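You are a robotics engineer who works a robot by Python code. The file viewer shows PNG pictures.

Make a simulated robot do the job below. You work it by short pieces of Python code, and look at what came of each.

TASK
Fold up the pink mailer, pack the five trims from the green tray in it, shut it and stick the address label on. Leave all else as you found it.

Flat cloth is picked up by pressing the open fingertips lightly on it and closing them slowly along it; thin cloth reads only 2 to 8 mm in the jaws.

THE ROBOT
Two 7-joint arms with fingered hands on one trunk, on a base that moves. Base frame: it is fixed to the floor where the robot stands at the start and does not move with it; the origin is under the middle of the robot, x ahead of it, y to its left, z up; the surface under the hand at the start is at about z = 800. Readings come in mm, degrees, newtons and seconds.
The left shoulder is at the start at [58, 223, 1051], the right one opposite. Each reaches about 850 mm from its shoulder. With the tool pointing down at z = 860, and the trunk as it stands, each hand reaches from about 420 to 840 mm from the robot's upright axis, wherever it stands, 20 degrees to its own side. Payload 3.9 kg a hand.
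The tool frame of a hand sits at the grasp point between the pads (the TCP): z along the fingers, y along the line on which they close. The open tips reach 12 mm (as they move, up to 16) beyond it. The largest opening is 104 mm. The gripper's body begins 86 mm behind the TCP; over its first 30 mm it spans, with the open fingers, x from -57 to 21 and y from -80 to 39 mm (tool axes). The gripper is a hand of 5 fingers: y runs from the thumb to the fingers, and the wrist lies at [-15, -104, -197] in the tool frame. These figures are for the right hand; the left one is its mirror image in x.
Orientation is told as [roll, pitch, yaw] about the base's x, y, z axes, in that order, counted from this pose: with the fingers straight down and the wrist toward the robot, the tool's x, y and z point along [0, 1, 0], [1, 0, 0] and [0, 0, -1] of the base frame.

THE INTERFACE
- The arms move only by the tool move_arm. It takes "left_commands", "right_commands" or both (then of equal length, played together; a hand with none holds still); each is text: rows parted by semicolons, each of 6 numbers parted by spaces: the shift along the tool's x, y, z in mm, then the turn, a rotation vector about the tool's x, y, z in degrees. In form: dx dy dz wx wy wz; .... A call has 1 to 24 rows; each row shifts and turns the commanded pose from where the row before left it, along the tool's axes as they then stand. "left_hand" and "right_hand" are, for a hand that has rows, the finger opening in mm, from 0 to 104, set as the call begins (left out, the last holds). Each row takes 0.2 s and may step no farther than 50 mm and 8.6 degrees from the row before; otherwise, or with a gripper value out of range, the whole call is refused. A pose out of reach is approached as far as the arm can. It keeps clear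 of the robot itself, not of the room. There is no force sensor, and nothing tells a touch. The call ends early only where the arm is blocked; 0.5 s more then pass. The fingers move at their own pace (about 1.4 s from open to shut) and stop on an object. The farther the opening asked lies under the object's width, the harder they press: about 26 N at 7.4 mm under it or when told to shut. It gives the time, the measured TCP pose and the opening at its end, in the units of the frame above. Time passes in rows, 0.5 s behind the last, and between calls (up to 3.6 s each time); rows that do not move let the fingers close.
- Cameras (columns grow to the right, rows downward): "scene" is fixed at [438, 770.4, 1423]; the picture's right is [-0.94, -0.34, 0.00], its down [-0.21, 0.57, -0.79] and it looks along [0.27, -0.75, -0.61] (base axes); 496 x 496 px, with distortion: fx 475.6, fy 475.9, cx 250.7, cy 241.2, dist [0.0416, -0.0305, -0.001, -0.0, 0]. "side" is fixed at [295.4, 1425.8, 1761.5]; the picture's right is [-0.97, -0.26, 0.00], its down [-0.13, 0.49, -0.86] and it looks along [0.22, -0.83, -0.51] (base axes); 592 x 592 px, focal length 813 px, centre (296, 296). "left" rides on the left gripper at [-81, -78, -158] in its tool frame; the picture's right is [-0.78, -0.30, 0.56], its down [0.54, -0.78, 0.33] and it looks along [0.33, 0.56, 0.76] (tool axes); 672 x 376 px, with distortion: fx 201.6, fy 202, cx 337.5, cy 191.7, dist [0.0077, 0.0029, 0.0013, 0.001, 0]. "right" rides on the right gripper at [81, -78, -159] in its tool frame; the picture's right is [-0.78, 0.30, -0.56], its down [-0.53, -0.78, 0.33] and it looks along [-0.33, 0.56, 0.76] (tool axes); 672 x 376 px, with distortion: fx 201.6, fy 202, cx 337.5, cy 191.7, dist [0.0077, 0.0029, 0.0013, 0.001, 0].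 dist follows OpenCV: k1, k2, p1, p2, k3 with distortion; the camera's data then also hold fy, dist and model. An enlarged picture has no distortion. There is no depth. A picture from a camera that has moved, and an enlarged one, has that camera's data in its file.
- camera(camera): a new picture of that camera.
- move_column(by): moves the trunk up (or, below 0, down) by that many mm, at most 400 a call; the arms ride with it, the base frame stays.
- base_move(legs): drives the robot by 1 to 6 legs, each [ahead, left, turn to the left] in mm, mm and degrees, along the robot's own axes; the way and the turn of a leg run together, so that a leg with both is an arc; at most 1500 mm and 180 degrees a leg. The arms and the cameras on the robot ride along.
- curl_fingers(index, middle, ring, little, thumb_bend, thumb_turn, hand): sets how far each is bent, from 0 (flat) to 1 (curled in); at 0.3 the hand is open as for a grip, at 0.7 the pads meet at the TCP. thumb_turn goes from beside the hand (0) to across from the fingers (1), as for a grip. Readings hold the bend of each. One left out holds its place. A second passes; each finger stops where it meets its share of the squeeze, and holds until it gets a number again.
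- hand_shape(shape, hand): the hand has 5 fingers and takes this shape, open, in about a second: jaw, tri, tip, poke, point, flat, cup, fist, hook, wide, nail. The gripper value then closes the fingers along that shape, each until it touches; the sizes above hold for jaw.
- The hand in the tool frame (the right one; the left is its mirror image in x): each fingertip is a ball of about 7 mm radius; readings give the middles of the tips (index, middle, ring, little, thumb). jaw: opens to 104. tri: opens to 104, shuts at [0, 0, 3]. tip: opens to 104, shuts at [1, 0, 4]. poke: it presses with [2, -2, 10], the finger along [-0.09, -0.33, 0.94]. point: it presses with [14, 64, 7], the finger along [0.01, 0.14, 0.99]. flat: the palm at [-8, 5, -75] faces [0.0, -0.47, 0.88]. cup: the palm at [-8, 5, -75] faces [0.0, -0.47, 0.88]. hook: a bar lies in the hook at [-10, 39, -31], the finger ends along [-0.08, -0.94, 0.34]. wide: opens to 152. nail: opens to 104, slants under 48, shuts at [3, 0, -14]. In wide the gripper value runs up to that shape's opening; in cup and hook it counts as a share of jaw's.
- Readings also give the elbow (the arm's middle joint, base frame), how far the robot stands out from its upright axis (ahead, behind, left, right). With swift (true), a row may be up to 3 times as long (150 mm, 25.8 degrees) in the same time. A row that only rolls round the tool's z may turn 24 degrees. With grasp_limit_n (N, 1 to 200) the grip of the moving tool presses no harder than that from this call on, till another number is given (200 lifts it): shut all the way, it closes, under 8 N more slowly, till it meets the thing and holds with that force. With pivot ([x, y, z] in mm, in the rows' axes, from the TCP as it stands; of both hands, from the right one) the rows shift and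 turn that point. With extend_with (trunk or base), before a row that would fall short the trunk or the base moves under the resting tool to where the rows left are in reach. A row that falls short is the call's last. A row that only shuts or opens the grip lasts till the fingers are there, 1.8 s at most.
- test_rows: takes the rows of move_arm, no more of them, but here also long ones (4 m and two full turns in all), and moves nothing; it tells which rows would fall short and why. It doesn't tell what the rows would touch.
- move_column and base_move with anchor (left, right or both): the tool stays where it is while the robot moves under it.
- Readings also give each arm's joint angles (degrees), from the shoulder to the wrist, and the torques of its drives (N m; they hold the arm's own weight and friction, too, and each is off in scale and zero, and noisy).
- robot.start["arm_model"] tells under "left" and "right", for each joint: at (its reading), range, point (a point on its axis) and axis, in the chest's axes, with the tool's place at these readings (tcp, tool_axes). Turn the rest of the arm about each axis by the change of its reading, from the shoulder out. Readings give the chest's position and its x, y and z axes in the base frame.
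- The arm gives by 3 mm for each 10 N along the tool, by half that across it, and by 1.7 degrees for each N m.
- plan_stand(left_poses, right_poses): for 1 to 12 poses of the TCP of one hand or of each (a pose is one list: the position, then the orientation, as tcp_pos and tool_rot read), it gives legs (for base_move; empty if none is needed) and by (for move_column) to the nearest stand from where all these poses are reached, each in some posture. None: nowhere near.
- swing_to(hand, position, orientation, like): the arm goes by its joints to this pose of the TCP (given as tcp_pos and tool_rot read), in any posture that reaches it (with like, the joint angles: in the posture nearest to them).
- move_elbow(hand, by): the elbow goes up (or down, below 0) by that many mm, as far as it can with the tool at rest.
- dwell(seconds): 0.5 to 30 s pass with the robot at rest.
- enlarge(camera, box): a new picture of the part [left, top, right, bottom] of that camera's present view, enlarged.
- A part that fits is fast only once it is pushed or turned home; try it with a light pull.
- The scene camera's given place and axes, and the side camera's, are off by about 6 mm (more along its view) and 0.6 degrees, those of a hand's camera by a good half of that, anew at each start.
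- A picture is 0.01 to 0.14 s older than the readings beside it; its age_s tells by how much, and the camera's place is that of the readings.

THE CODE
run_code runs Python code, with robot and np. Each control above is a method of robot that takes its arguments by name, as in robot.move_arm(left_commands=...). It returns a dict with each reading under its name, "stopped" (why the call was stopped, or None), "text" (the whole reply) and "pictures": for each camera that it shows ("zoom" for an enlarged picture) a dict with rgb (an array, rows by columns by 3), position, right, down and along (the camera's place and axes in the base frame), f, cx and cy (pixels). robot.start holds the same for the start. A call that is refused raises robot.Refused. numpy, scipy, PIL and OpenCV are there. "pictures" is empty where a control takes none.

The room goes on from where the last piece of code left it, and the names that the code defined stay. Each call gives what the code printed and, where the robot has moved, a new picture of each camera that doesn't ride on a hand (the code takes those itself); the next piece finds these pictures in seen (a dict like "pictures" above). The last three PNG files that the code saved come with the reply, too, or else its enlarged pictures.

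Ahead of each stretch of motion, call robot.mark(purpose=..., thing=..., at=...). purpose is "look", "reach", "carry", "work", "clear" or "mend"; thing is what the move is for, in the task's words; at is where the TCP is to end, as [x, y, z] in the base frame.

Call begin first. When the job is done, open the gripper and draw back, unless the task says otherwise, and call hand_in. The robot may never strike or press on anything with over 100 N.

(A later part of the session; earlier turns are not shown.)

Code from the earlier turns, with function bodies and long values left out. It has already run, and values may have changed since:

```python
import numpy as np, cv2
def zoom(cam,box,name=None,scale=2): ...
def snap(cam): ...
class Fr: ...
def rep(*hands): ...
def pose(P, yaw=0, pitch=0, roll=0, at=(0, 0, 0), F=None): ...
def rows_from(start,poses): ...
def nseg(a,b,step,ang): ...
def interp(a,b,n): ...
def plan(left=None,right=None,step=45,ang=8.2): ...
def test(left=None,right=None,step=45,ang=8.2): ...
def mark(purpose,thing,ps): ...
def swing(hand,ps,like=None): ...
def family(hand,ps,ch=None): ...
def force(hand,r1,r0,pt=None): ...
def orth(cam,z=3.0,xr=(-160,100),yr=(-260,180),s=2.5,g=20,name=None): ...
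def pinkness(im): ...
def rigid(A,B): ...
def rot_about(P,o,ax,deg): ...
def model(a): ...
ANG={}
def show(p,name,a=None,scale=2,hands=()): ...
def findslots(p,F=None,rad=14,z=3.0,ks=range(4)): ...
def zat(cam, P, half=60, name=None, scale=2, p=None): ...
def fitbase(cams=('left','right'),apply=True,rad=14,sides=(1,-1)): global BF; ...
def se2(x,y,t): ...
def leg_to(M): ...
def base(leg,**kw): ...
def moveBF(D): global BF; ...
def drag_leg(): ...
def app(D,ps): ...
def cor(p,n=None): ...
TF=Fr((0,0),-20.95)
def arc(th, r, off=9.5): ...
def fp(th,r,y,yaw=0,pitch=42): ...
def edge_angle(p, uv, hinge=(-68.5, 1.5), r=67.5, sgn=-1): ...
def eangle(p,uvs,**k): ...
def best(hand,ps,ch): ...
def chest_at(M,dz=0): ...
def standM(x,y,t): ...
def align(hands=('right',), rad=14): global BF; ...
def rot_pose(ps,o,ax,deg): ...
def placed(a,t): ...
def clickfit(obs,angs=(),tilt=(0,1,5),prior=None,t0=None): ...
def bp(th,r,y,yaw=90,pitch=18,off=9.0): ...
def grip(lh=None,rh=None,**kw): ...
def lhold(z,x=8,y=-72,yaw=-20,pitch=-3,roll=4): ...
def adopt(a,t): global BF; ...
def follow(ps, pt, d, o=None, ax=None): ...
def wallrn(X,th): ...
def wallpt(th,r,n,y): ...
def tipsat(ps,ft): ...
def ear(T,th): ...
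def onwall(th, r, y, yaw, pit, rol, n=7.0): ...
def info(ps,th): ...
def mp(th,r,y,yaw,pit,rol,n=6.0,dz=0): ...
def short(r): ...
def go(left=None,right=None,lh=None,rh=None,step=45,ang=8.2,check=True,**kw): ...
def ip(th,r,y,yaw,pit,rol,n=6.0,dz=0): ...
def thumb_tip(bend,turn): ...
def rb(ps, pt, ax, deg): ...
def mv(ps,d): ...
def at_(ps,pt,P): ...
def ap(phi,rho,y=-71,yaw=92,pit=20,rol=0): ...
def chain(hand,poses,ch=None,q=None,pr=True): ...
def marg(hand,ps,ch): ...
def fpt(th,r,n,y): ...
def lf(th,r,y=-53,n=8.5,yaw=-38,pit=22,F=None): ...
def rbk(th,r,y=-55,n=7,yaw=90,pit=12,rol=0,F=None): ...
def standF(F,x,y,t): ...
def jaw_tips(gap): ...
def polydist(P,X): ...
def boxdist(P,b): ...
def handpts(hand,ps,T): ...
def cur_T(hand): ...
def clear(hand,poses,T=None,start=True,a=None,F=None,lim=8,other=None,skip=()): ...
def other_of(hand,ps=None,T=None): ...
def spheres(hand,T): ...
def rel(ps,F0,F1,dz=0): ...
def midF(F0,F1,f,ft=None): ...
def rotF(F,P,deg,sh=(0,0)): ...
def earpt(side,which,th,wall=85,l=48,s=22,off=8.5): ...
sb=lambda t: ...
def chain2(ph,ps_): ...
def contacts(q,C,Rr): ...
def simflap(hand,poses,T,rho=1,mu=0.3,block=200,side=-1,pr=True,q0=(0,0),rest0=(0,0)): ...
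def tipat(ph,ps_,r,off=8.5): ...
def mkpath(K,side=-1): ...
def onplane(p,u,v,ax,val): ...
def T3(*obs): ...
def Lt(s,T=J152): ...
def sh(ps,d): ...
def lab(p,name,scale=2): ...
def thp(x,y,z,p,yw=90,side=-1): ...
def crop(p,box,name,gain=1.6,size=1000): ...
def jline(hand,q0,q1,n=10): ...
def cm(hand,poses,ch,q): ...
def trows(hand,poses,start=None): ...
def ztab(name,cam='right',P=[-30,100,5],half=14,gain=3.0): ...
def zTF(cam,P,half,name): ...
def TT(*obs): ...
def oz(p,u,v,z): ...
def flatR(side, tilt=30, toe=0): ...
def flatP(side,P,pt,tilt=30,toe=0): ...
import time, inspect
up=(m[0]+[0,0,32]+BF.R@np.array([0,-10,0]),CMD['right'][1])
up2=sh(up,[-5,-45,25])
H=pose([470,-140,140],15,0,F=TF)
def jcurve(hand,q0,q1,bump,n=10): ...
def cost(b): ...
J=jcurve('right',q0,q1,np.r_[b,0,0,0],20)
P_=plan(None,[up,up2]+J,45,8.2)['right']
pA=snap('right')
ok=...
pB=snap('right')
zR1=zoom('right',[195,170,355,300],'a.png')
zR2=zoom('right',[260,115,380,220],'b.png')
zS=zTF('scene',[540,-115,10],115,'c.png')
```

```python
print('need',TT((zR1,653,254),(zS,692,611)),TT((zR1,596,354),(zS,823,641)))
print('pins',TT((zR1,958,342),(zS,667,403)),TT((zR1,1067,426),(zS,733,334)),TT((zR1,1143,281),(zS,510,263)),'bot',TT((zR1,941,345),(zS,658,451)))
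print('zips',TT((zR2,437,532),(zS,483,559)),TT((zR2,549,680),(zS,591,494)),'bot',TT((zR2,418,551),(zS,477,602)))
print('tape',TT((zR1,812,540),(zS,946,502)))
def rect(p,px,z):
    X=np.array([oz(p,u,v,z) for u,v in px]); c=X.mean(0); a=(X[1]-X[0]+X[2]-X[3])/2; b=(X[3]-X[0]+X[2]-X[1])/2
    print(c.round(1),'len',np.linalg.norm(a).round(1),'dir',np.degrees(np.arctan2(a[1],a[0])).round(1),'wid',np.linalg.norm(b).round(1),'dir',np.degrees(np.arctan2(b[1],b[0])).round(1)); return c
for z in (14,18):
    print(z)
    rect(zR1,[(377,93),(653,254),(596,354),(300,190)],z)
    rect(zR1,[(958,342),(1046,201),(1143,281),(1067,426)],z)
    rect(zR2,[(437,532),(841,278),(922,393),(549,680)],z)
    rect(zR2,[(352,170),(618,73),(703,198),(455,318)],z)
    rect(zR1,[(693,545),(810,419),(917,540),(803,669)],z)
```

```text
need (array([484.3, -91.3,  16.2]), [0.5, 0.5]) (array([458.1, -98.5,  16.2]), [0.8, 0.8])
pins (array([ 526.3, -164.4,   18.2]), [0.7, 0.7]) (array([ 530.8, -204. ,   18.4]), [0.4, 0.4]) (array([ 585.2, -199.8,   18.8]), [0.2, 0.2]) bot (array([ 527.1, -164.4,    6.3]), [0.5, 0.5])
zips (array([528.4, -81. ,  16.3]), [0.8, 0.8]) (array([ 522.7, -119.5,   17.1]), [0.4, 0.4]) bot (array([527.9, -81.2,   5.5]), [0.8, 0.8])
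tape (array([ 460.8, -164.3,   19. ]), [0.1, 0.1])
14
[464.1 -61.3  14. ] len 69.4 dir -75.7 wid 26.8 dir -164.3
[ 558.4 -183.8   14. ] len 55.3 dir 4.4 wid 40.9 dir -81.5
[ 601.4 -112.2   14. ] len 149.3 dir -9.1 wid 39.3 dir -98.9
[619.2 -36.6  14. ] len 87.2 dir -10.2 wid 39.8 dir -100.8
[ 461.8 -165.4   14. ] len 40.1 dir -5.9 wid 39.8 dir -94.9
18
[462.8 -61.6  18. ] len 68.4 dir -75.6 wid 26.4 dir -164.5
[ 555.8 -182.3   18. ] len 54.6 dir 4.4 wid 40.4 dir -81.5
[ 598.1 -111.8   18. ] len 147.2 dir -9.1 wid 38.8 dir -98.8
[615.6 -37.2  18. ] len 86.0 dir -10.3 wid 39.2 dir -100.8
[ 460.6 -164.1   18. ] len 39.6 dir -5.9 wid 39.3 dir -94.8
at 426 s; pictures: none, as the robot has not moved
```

```python
for nm,ps,g in (('need',pose([-24,48,15],0,0,at=(-3,0,0)),40),('tape',pose([-21,-32,15],0,0,at=(-3,0,0)),68),('zips',pose([28,0,15],0,5,at=(-3,0,0)),50),('pins',pose([2,52,27],0,3,at=(-3,0,0)),66),('elas',pose([24,-22,27],0,3,at=(-3,0,0)),50)):
    print(nm); clear('right',[ps],T=g,start=sh(ps,[0,0,100]),lim=25,skip=('table','base','floor'))
gN=pose([463.4,-61.5,16.5],14.5,3,at=(-3,0,0),F=TF)
clear('right',[sh(gN,[0,0,32]),gN],T=50,lim=25)
mark('reach','needles (trim)',gN)
ok=go(right=[sh(gN,[0,-8,60]),sh(gN,[0,0,26])],rh=48)
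rep('right'); z1=zoom('right',[270,150,420,300],'a.png'); zS=zTF('scene',[463,-62,20],70,'c.png')
```

```text
need
  r 0 [-24.  51.  15.] {'F': (2, 'thumb')}
tape
  r 0 [-21. -29.  15.] {'lid': (23, 'middle'), 'F': (-3, 'thumb'), 'iR': (17, 'little'), 'eBR': (21, 'little'), 'oR': (23, 'little'), 'eFR': (22, 'palm')}
zips
  r 0 [28.  3. 15.] {'lid': (-11, 'index'), 'B': (-11, 'ring')}
pins
  r 0 [ 2. 55. 27.] {'lid': (2, 'middle'), 'B': (7, 'middle'), 'F': (20, 'thumb')}
elas
  r 0 [ 24. -19.  27.] {'lid': (-11, 'ring'), 'T': (16, 'little'), 'dR': (24, 'little'), 'B': (-10, 'middle')}
  r 0 [   1. -211.   48.] {'tray': (16, 'thumb')}
  r 1 [   1. -211.   16.] {'tray': (-16, 'thumb'), 'table': (4, 'thumb')}
right t 427.2 box [   2.2 -212.4   41.3] ypr [18.1  3.1 -0.2] err [ 0.8 -0.9 -1.2] 0.3 gap 48.1 bend [0.52, 0.52, 0.52, 0.52, 0.51, 1.0]
   tips [  30.5 -196.6   39.3] [  34.6 -213.7   39.6] [  41.4 -229.    43.7] [  46.  -241.8   54.9] [ -27.9 -221.6   37.3] 
   q [ 52.4  72.6 -50.8  90.   68.8 -48.5  14.5] elb [-379.3 -388.6  248.5]
at 427 s; pictures: scene, side, a.png, c.png
```

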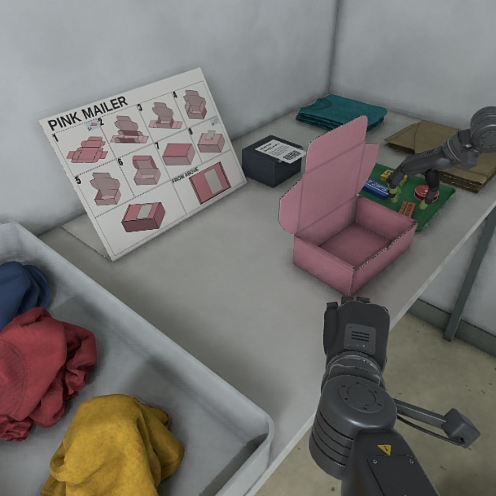

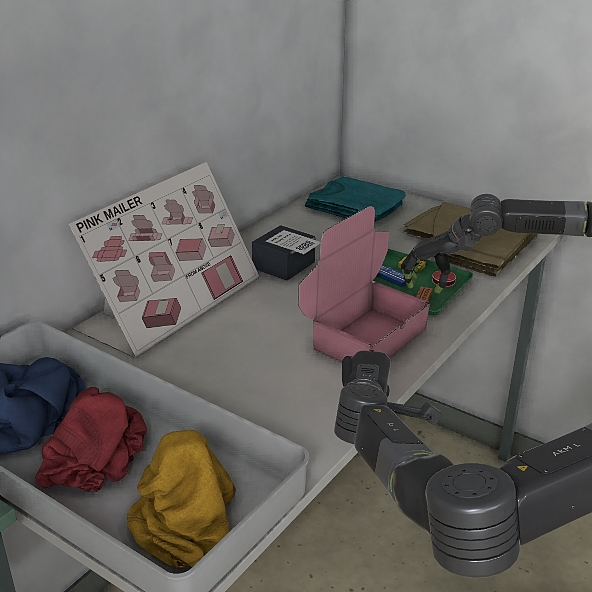

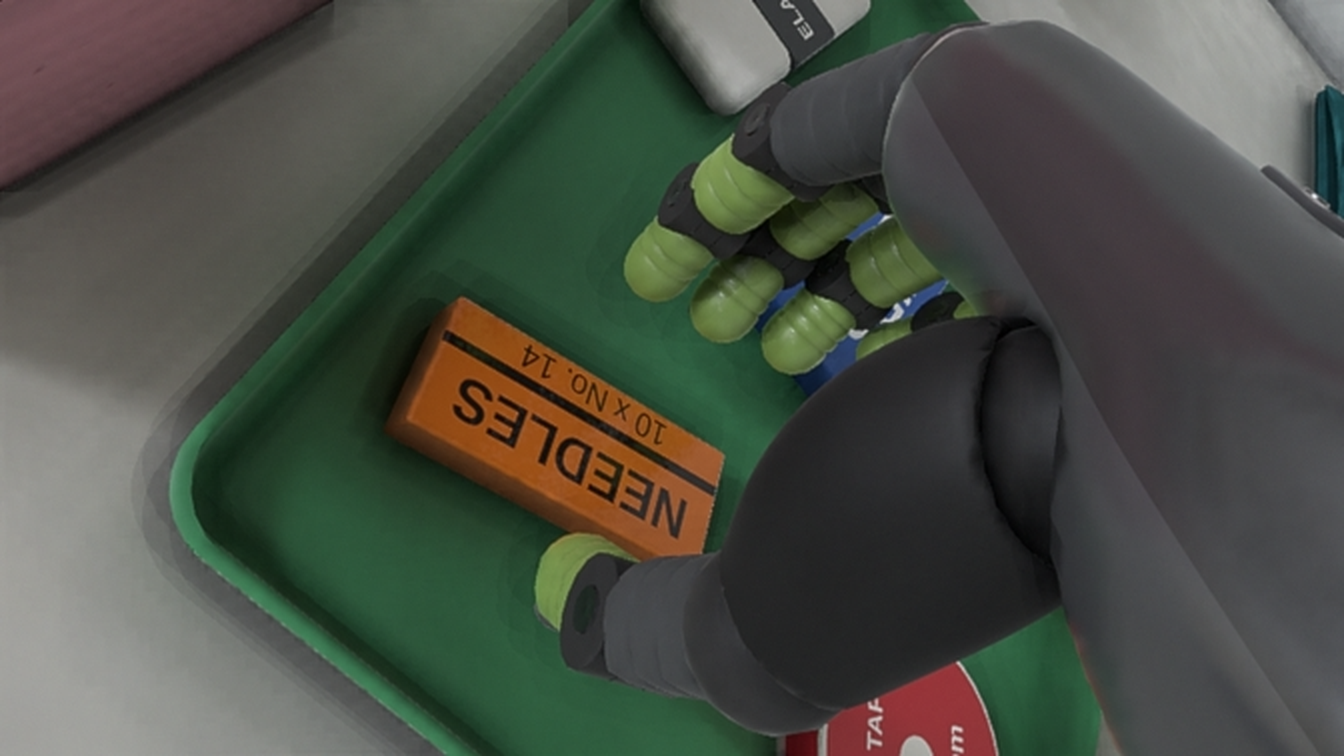

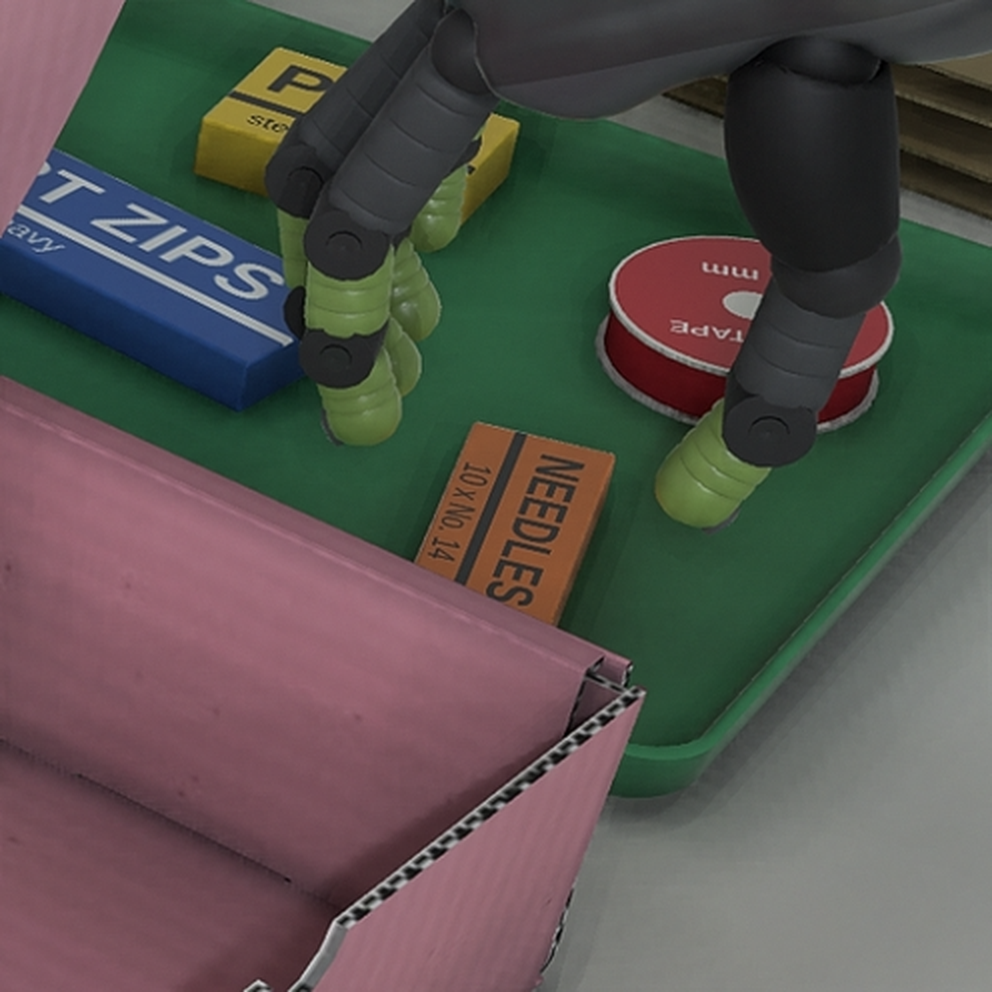

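```python
print(TT((z1,724,456),(zS,477,422)),TT((z1,461,297),(zR1,377,93)),TT((z1,724,456),(zR1,653,254)))
rect(z1,[(461,297),(724,456),(700,577),(412,409)],16.2)
I=(np.zeros(3),np.eye(3))
for g in (27,40,50,66):
    W,Rr,N=handpts('right',I,jaw_tips(g))
    print(g,[(z0,round((W[:,1]-Rr)[(W[:,2]>z0-12)].min()),round((W[:,1]+Rr)[(W[:,2]>z0-12)].max())) for z0 in (0,-20,-40,-60,-80)])
```

```text
(array([482.9, -89.8,  17.3]), [0.2, 0.2]) (array([468.4, -24. ,  13.2]), [0.1, 0.1]) (array([485.3, -91.4,  14.6]), [0.2, 0.2])
[462.8 -60.7  16.2] len 69.5 dir -76.1 wid 26.0 dir -164.0
27 [(0, -34, 39), (-20, -38, 56), (-40, -45, 62), (-60, -49, 62), (-80, -51, 62)]
40 [(0, -39, 44), (-20, -43, 59), (-40, -48, 65), (-60, -51, 65), (-80, -52, 65)]
50 [(0, -44, 48), (-20, -47, 61), (-40, -50, 66), (-60, -52, 66), (-80, -53, 66)]
66 [(0, -51, 55), (-20, -52, 62), (-40, -53, 68), (-60, -54, 68), (-80, -54, 68)]
at 427 s; pictures: none, as the robot has not moved
```

```python
gN=pose([463.1,-61,16.5],14.3,1,at=(-3,0,0),F=TF)
go(right=[gN],step=15); rep('right')
grip(rh=0,grasp_limit_n=12); rep('right')
plN=pose([-25,50,15.5],0,-4,at=(-3,0,0))
mark('carry','needles (trim)',plN)
go(right=[sh(gN,[0,0,20]),sh(gN,[0,10,60])],step=[12,40]); rep('right')
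z1=zoom('right',[270,170,400,300],'a.png'); zS=zTF('scene',[463,-55,50],70,'c.png')
```

```text
right t 427.9 box [  -0.3 -210.4   16.7] ypr [18.1  0.9  0.2] err [-1.4  0.6  0.2] 0.2 gap 48.2 bend [0.52, 0.52, 0.52, 0.52, 0.51, 1.0]
   tips [  27.8 -194.6   13.5] [  31.9 -211.7   13.7] [  38.9 -227.    17.7] [  43.9 -239.7   28.8] [ -30.6 -219.6   13.9] 
   q [ 51.5  70.5 -51.6  87.4  68.8 -48.6  13.3] elb [-372.2 -383.2  239.9]
right t 429.7 box [   0.9 -210.9   16.8] ypr [18.1  0.8  0.1] err [-0.2  0.1  0.3] 0.2 gap 20.3 bend [0.64, 0.65, 0.66, 0.69, 0.57, 1.0]
   tips [  13.  -200.8   12.9] [  18.9 -217.1   13.6] [  22.1 -233.8   16.1] [  24.6 -247.6   28.7] [ -22.9 -217.3   13. ] 
   q [ 51.5  70.5 -51.6  87.4  68.8 -48.8  13.3] elb [-372.2 -383.2  239.9]
right t 431.0 box [  -1.1 -201.5   75.6] ypr [18.1  1.   0.1] err [-2.2 -0.5 -0.9] 0.1 gap 19.1 bend [0.65, 0.65, 0.66, 0.7, 0.58, 1.0]
   tips [  11.  -191.4   71.8] [  14.5 -208.6   71.7] [  19.1 -224.4   74.8] [  20.5 -239.2   87.3] [ -24.3 -208.6   72.2] 
   q [ 56.7  71.5 -48.8  91.1  69.7 -57.3  14.6] elb [-367.7 -387.5  253.7]
at 431 s; pictures: scene, side, a.png, c.png
```

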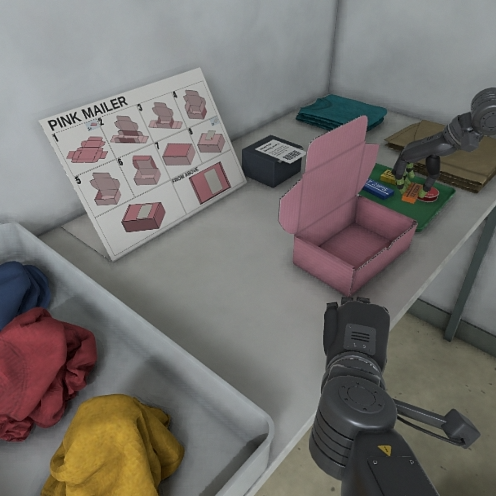

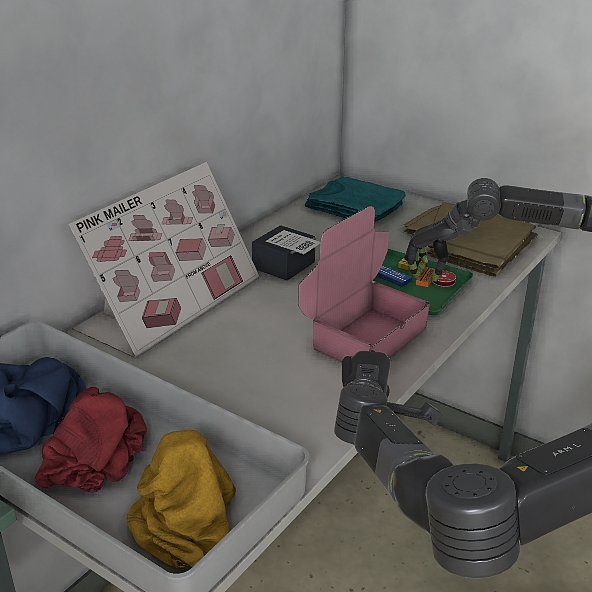

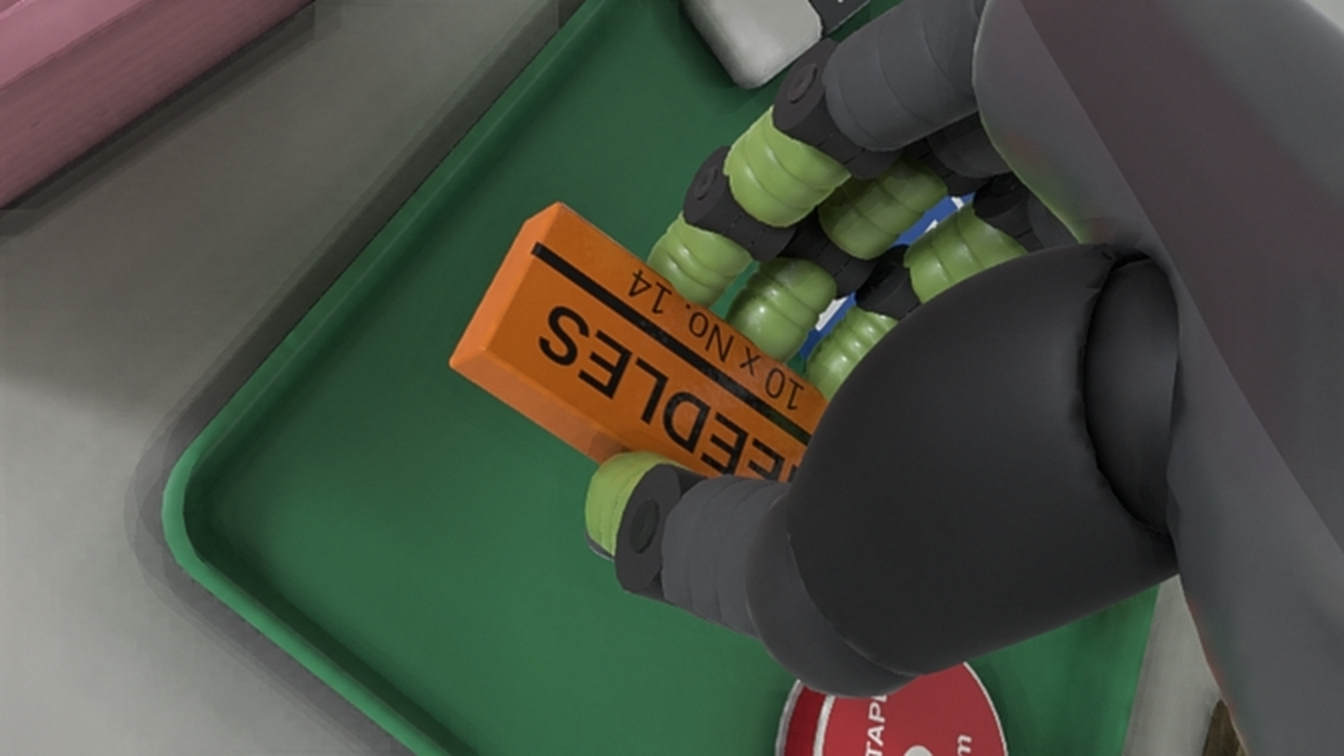

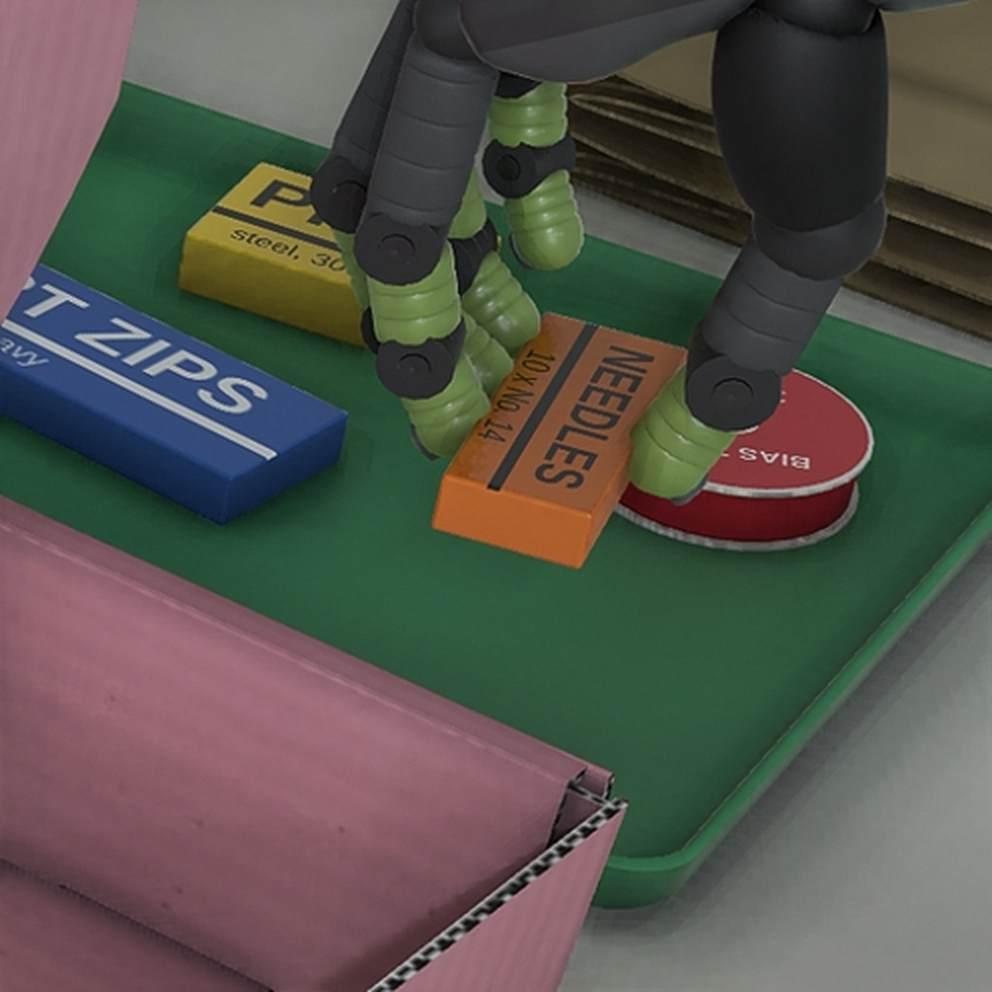

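```python
plN=pose([-18,53,16.5],0,0)
path=[pose([-12,-165,104],10,0),pose([-16,-20,108],0,0),pose([-17,45,92],0,0),pose([-18,53,45],0,0)]
clear('right',path+[plN],T=[20,20,20,20,42],lim=20,skip=('table','base'))
mark('carry','needles (trim)',plN)
ok=go(right=path,step=[40,50,45,35]); rep('right')
z1=zoom('right',[200,100,440,330],'a.png'); zS=zat('scene',[-10,20,40],120,'c.png')
```

```text
r 0 [ -12. -165.  104.] {}
  r 1 [-16. -20. 108.] {}
  r 2 [-17.  45.  92.] {}
  r 3 [-18.  53.  45.] {'F': (19, 'thumb')}
  r 4 [-18.  53.  16.] {'F': (7, 'thumb')}
right t 433.7 box [-16.2  52.4  44.5] ypr [ 0.4 -0.1 -0.2] err [ 1.8 -0.6 -0.5] 0.5 gap 18.2 bend [0.65, 0.65, 0.66, 0.7, 0.58, 1.0]
   tips [-1.7 58.3 40.4] [-2.2 41.4 40.3] [-3.9 24.4 43.6] [-6.9 10.  56.2] [-40.1  52.3  41.3] 
   q [ 66.4  36.6 -61.5  94.4  34.4 -84.7  63.2] elb [-264.5 -227.7  193. ]
at 434 s; pictures: scene, side, a.png, c.png
```

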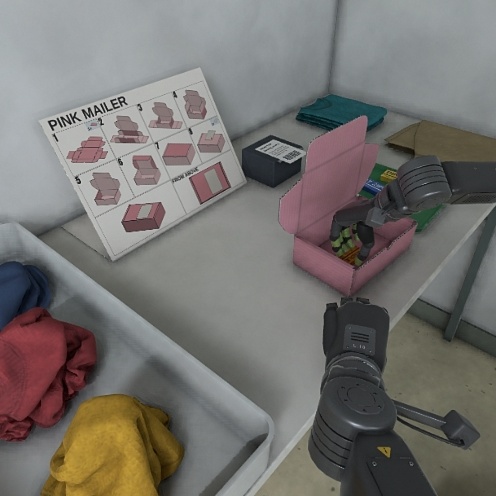

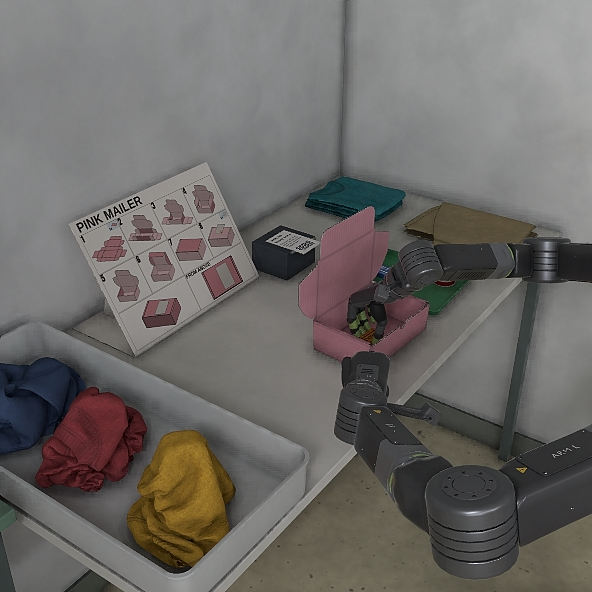

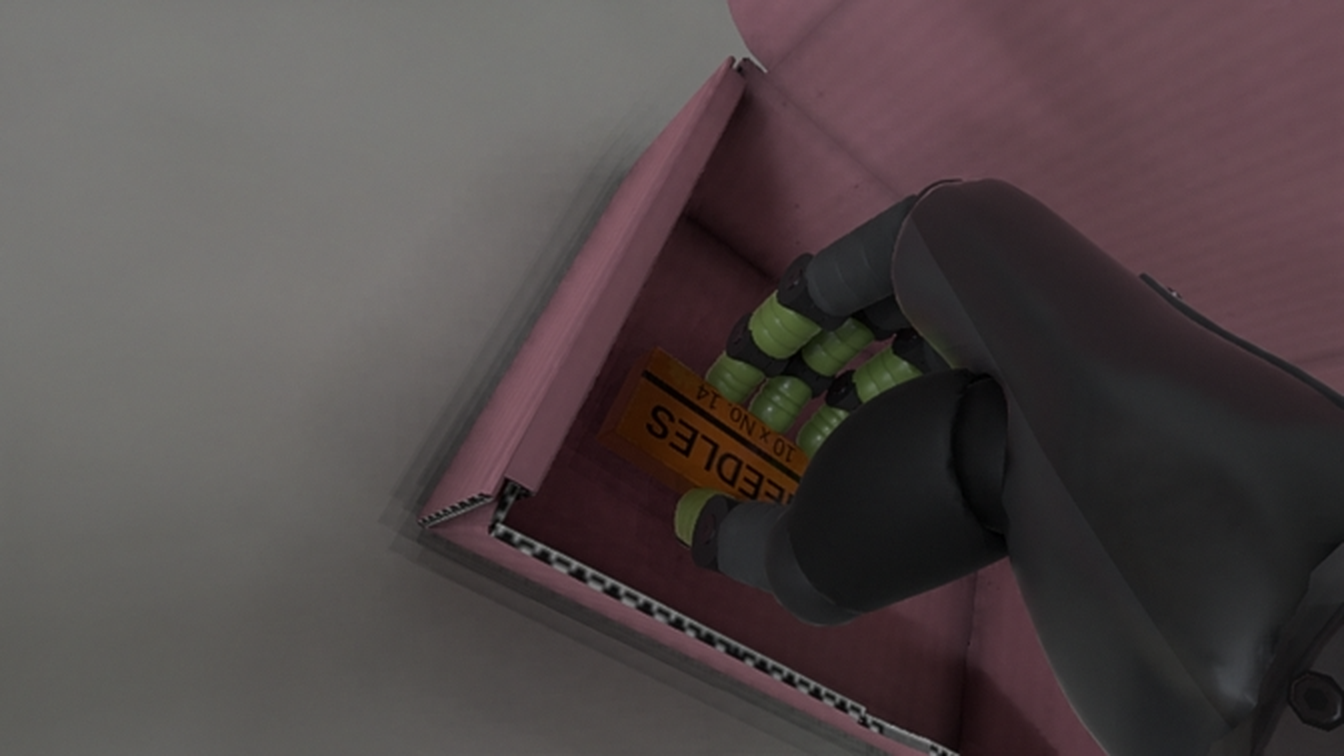

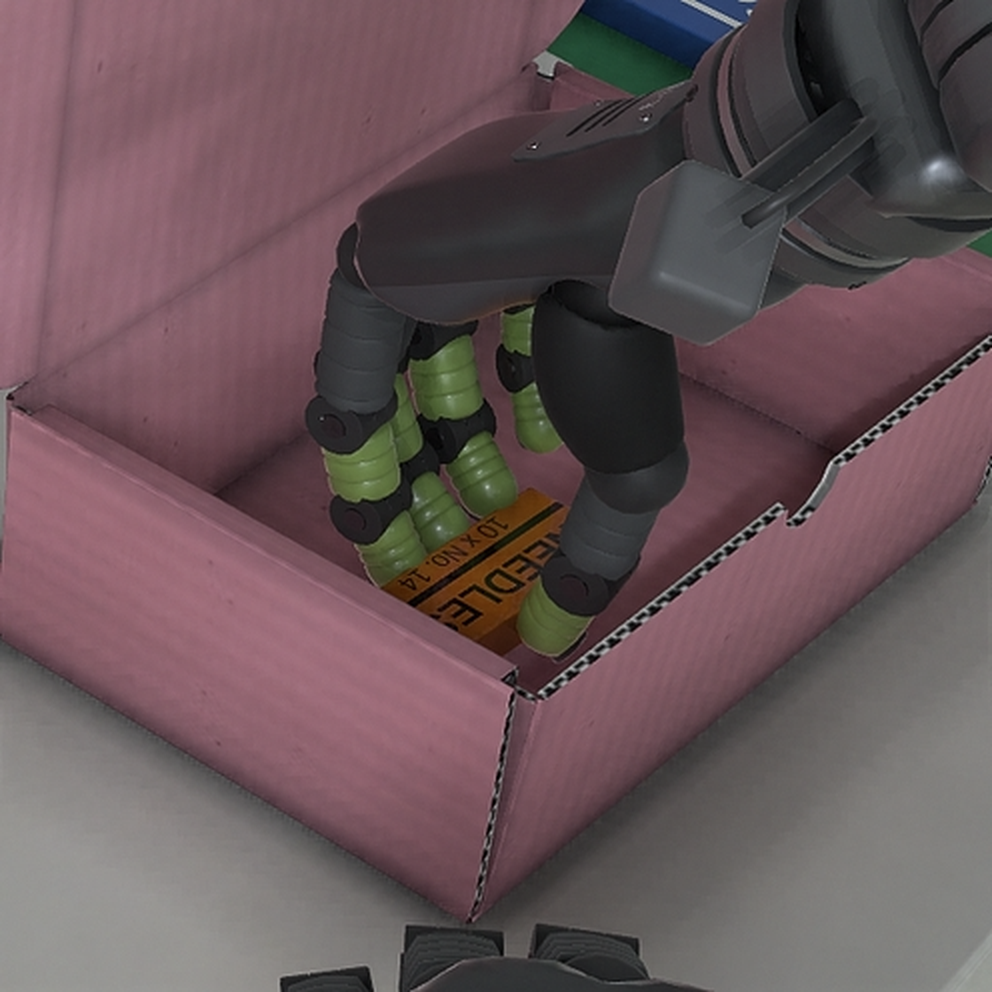

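```python
plN=pose([-20,53,16],0,0)
go(right=[plN],step=15); rep('right')
grip(rh=41)
out=[pose([-18,53,50],0,0),pose([-16,35,98],0,0),pose([-14,-30,104],2,0),pose([-10,-190,104],8,0)]
mark('clear','needles (trim)',out[-1])
go(right=out[:3],step=[20,45,50]); pic=snap('right'); z1=zoom('right',[130,40,400,330],'a.png')
zS=zat('scene',[-10,20,40],120,'c.png'); rep('right')
```

```text
right t 434.6 box [-19.7  53.4  16.6] ypr [ 0.4 -0.  -0.2] err [0.3 0.4 0.6] 0.5 gap 18.1 bend [0.65, 0.65, 0.66, 0.7, 0.58, 1.0]
   tips [-6.2 59.4 12.6] [-6.5 41.7 13. ] [-7.4 25.4 15.7] [-10.4  11.   28.3] [-43.6  53.3  13.4] 
   q [ 63.7  36.3 -62.3  93.4  31.9 -81.9  64.1] elb [-270.4 -225.9  176.2]
right t 437.9 box [-14.  -30.7 103.8] ypr [ 2.1 -0.  -0.1] err [ 0.  -0.7 -0.2] 0.2 gap 40.8 bend [0.54, 0.54, 0.54, 0.54, 0.55, 1.0]
   tips [ 14.1 -23.2  99.4] [ 14.5 -40.2  99.4] [ 15.1 -57.8 103.6] [ 18.  -73.1 116.2] [-41.7 -31.3  99.6] 
   q [ 68.3  49.3 -55.1 100.7  44.3 -84.9  54.2] elb [-286.3 -291.2  223.1]
at 438 s; pictures: scene, side, a.png, c.png
```

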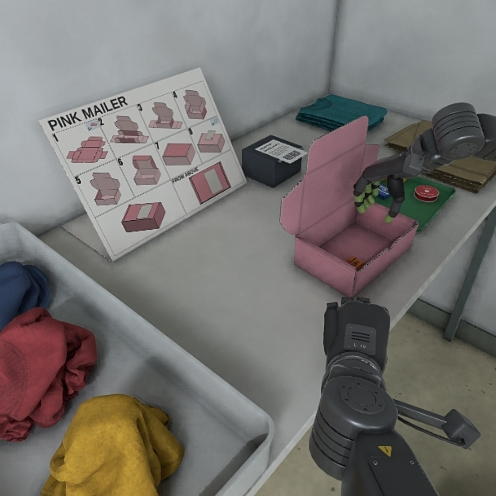

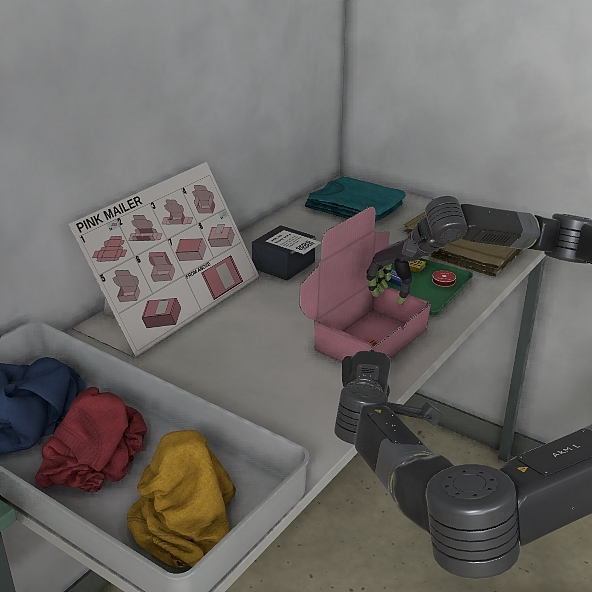

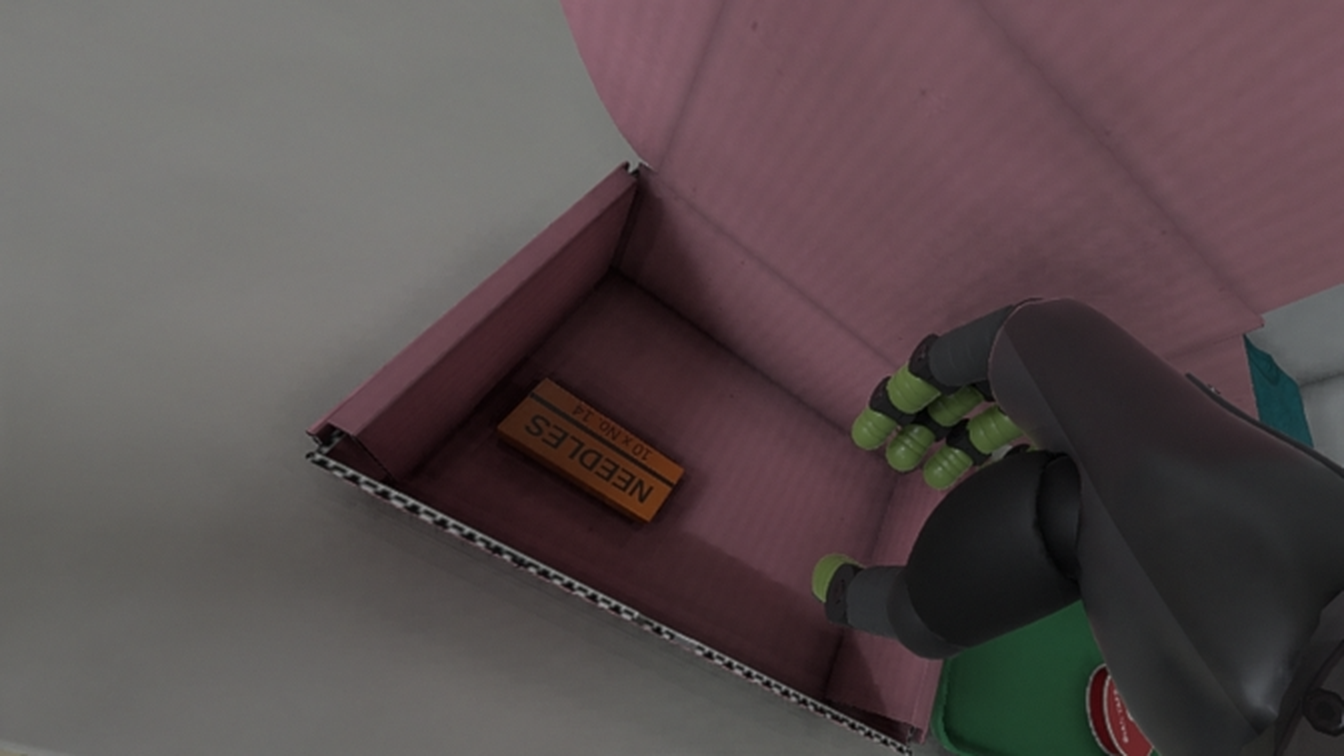

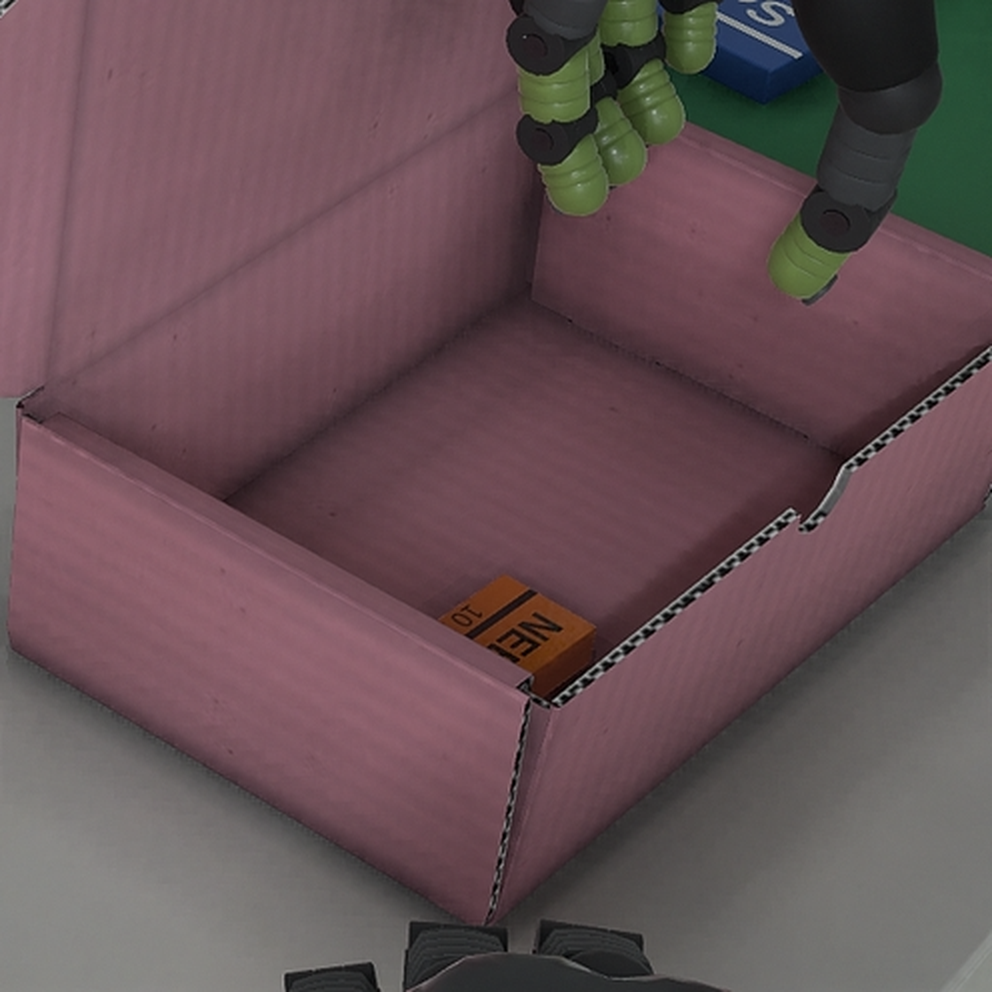

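```python
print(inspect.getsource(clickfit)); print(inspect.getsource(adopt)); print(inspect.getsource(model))
m_=model(ANG)
for k in ('F','B','oL','oR','iL','iR','lid','T','dR'): print(k,np.round(m_[k]).tolist())
```

```text
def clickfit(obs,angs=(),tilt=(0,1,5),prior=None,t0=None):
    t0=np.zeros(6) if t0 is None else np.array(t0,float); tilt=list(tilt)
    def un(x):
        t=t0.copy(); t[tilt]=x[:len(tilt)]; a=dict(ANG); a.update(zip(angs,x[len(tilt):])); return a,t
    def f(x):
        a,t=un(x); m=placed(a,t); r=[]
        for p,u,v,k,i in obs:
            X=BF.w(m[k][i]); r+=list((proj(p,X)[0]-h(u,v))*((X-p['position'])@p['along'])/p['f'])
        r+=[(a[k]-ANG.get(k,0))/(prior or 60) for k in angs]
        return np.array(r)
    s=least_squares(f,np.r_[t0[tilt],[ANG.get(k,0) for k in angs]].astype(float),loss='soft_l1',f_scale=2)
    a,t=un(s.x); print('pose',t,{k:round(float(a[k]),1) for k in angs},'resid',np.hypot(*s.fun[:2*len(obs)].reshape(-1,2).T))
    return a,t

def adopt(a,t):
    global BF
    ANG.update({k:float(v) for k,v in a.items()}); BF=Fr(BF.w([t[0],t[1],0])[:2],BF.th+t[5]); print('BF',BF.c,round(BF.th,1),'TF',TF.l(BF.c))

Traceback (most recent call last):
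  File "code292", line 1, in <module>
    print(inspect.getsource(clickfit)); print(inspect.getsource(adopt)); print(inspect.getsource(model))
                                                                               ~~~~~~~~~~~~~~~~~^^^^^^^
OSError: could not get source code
at 438 s; pictures: none, as the robot has not moved
```

```python
m_=model(ANG)
for k in ('F','B','oL','oR','iL','iR','lid','T','dR'): print(k,np.round(m_[k]).tolist())
a,t=clickfit([(z1,310,455,'F',5),(z1,910,752,'F',1),(z1,640,163,'B',2),(z1,308,432,'oL',1),(zS,553,706,'F',5),(zS,492,924,'F',6),(zS,10,648,'oL',3),(zS,527,692,'oL',1)],angs=('F','B'))
adopt(a,t); show(z1,'a.png'); show(zS,'c.png')
X=np.array([onplane(z1,u,v,2,14) for u,v in [(548,379),(685,467),(652,521),(506,428)]]); print(X.round())
```

```text
F [[-68.0, -104.0, 2.0], [-75.0, -104.0, 69.0], [-75.0, -10.0, 69.0], [-74.0, 0.0, 59.0], [-75.0, 10.0, 69.0], [-75.0, 104.0, 69.0], [-68.0, 104.0, 2.0], [-68.0, -104.0, 2.0]]
B [[68.0, -104.0, 2.0], [75.0, -104.0, 69.0], [75.0, 104.0, 69.0], [68.0, 104.0, 2.0], [68.0, -104.0, 2.0]]
oL [[-70.0, 107.0, 2.0], [-70.0, 107.0, 70.0], [70.0, 107.0, 70.0], [70.0, 107.0, 2.0], [-70.0, 107.0, 2.0]]
oR [[-70.0, -107.0, 2.0], [-70.0, -108.0, 69.0], [70.0, -108.0, 69.0], [70.0, -107.0, 2.0], [-70.0, -107.0, 2.0]]
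iL [[-66.0, 101.0, 70.0], [-63.0, 100.0, 3.0], [63.0, 100.0, 3.0], [66.0, 101.0, 70.0], [-66.0, 101.0, 70.0]]
iR [[-66.0, -102.0, 70.0], [-63.0, -101.0, 3.0], [63.0, -101.0, 3.0], [66.0, -102.0, 70.0], [-66.0, -102.0, 70.0]]
lid [[75.0, -97.0, 69.0], [70.0, -97.0, 203.0], [70.0, 97.0, 203.0], [75.0, 97.0, 69.0], [75.0, -97.0, 69.0]]
T [[70.0, -92.0, 203.0], [68.0, -92.0, 251.0], [68.0, -86.0, 261.0], [67.0, -76.0, 265.0], [67.0, 76.0, 265.0], [68.0, 86.0, 261.0], [68.0, 92.0, 251.0], [70.0, 92.0, 203.0], [70.0, -92.0, 203.0]]
dR [[75.0, -97.0, 72.0], [74.0, -112.0, 76.0], [74.0, -126.0, 85.0], [73.0, -138.0, 99.0], [71.0, -156.0, 130.0], [70.0, -156.0, 175.0], [70.0, -97.0, 196.0], [75.0, -97.0, 72.0]]
pose [-2.1 -0.2  0.   0.   0.   0. ] {'F': 85.8, 'B': 82.2} resid [1.9 0.2 0.6 3.6 1.5 1.4 2.1 1.6]
BF [496.3 -26.8 799. ] -24.7 TF [473.1 152.4   0. ]
[[ -2.  84.  14.]
 [ -4.  16.  14.]
 [-32.  15.  14.]
 [-28.  83.  14.]]
at 438 s; pictures: a.png, c.png
```

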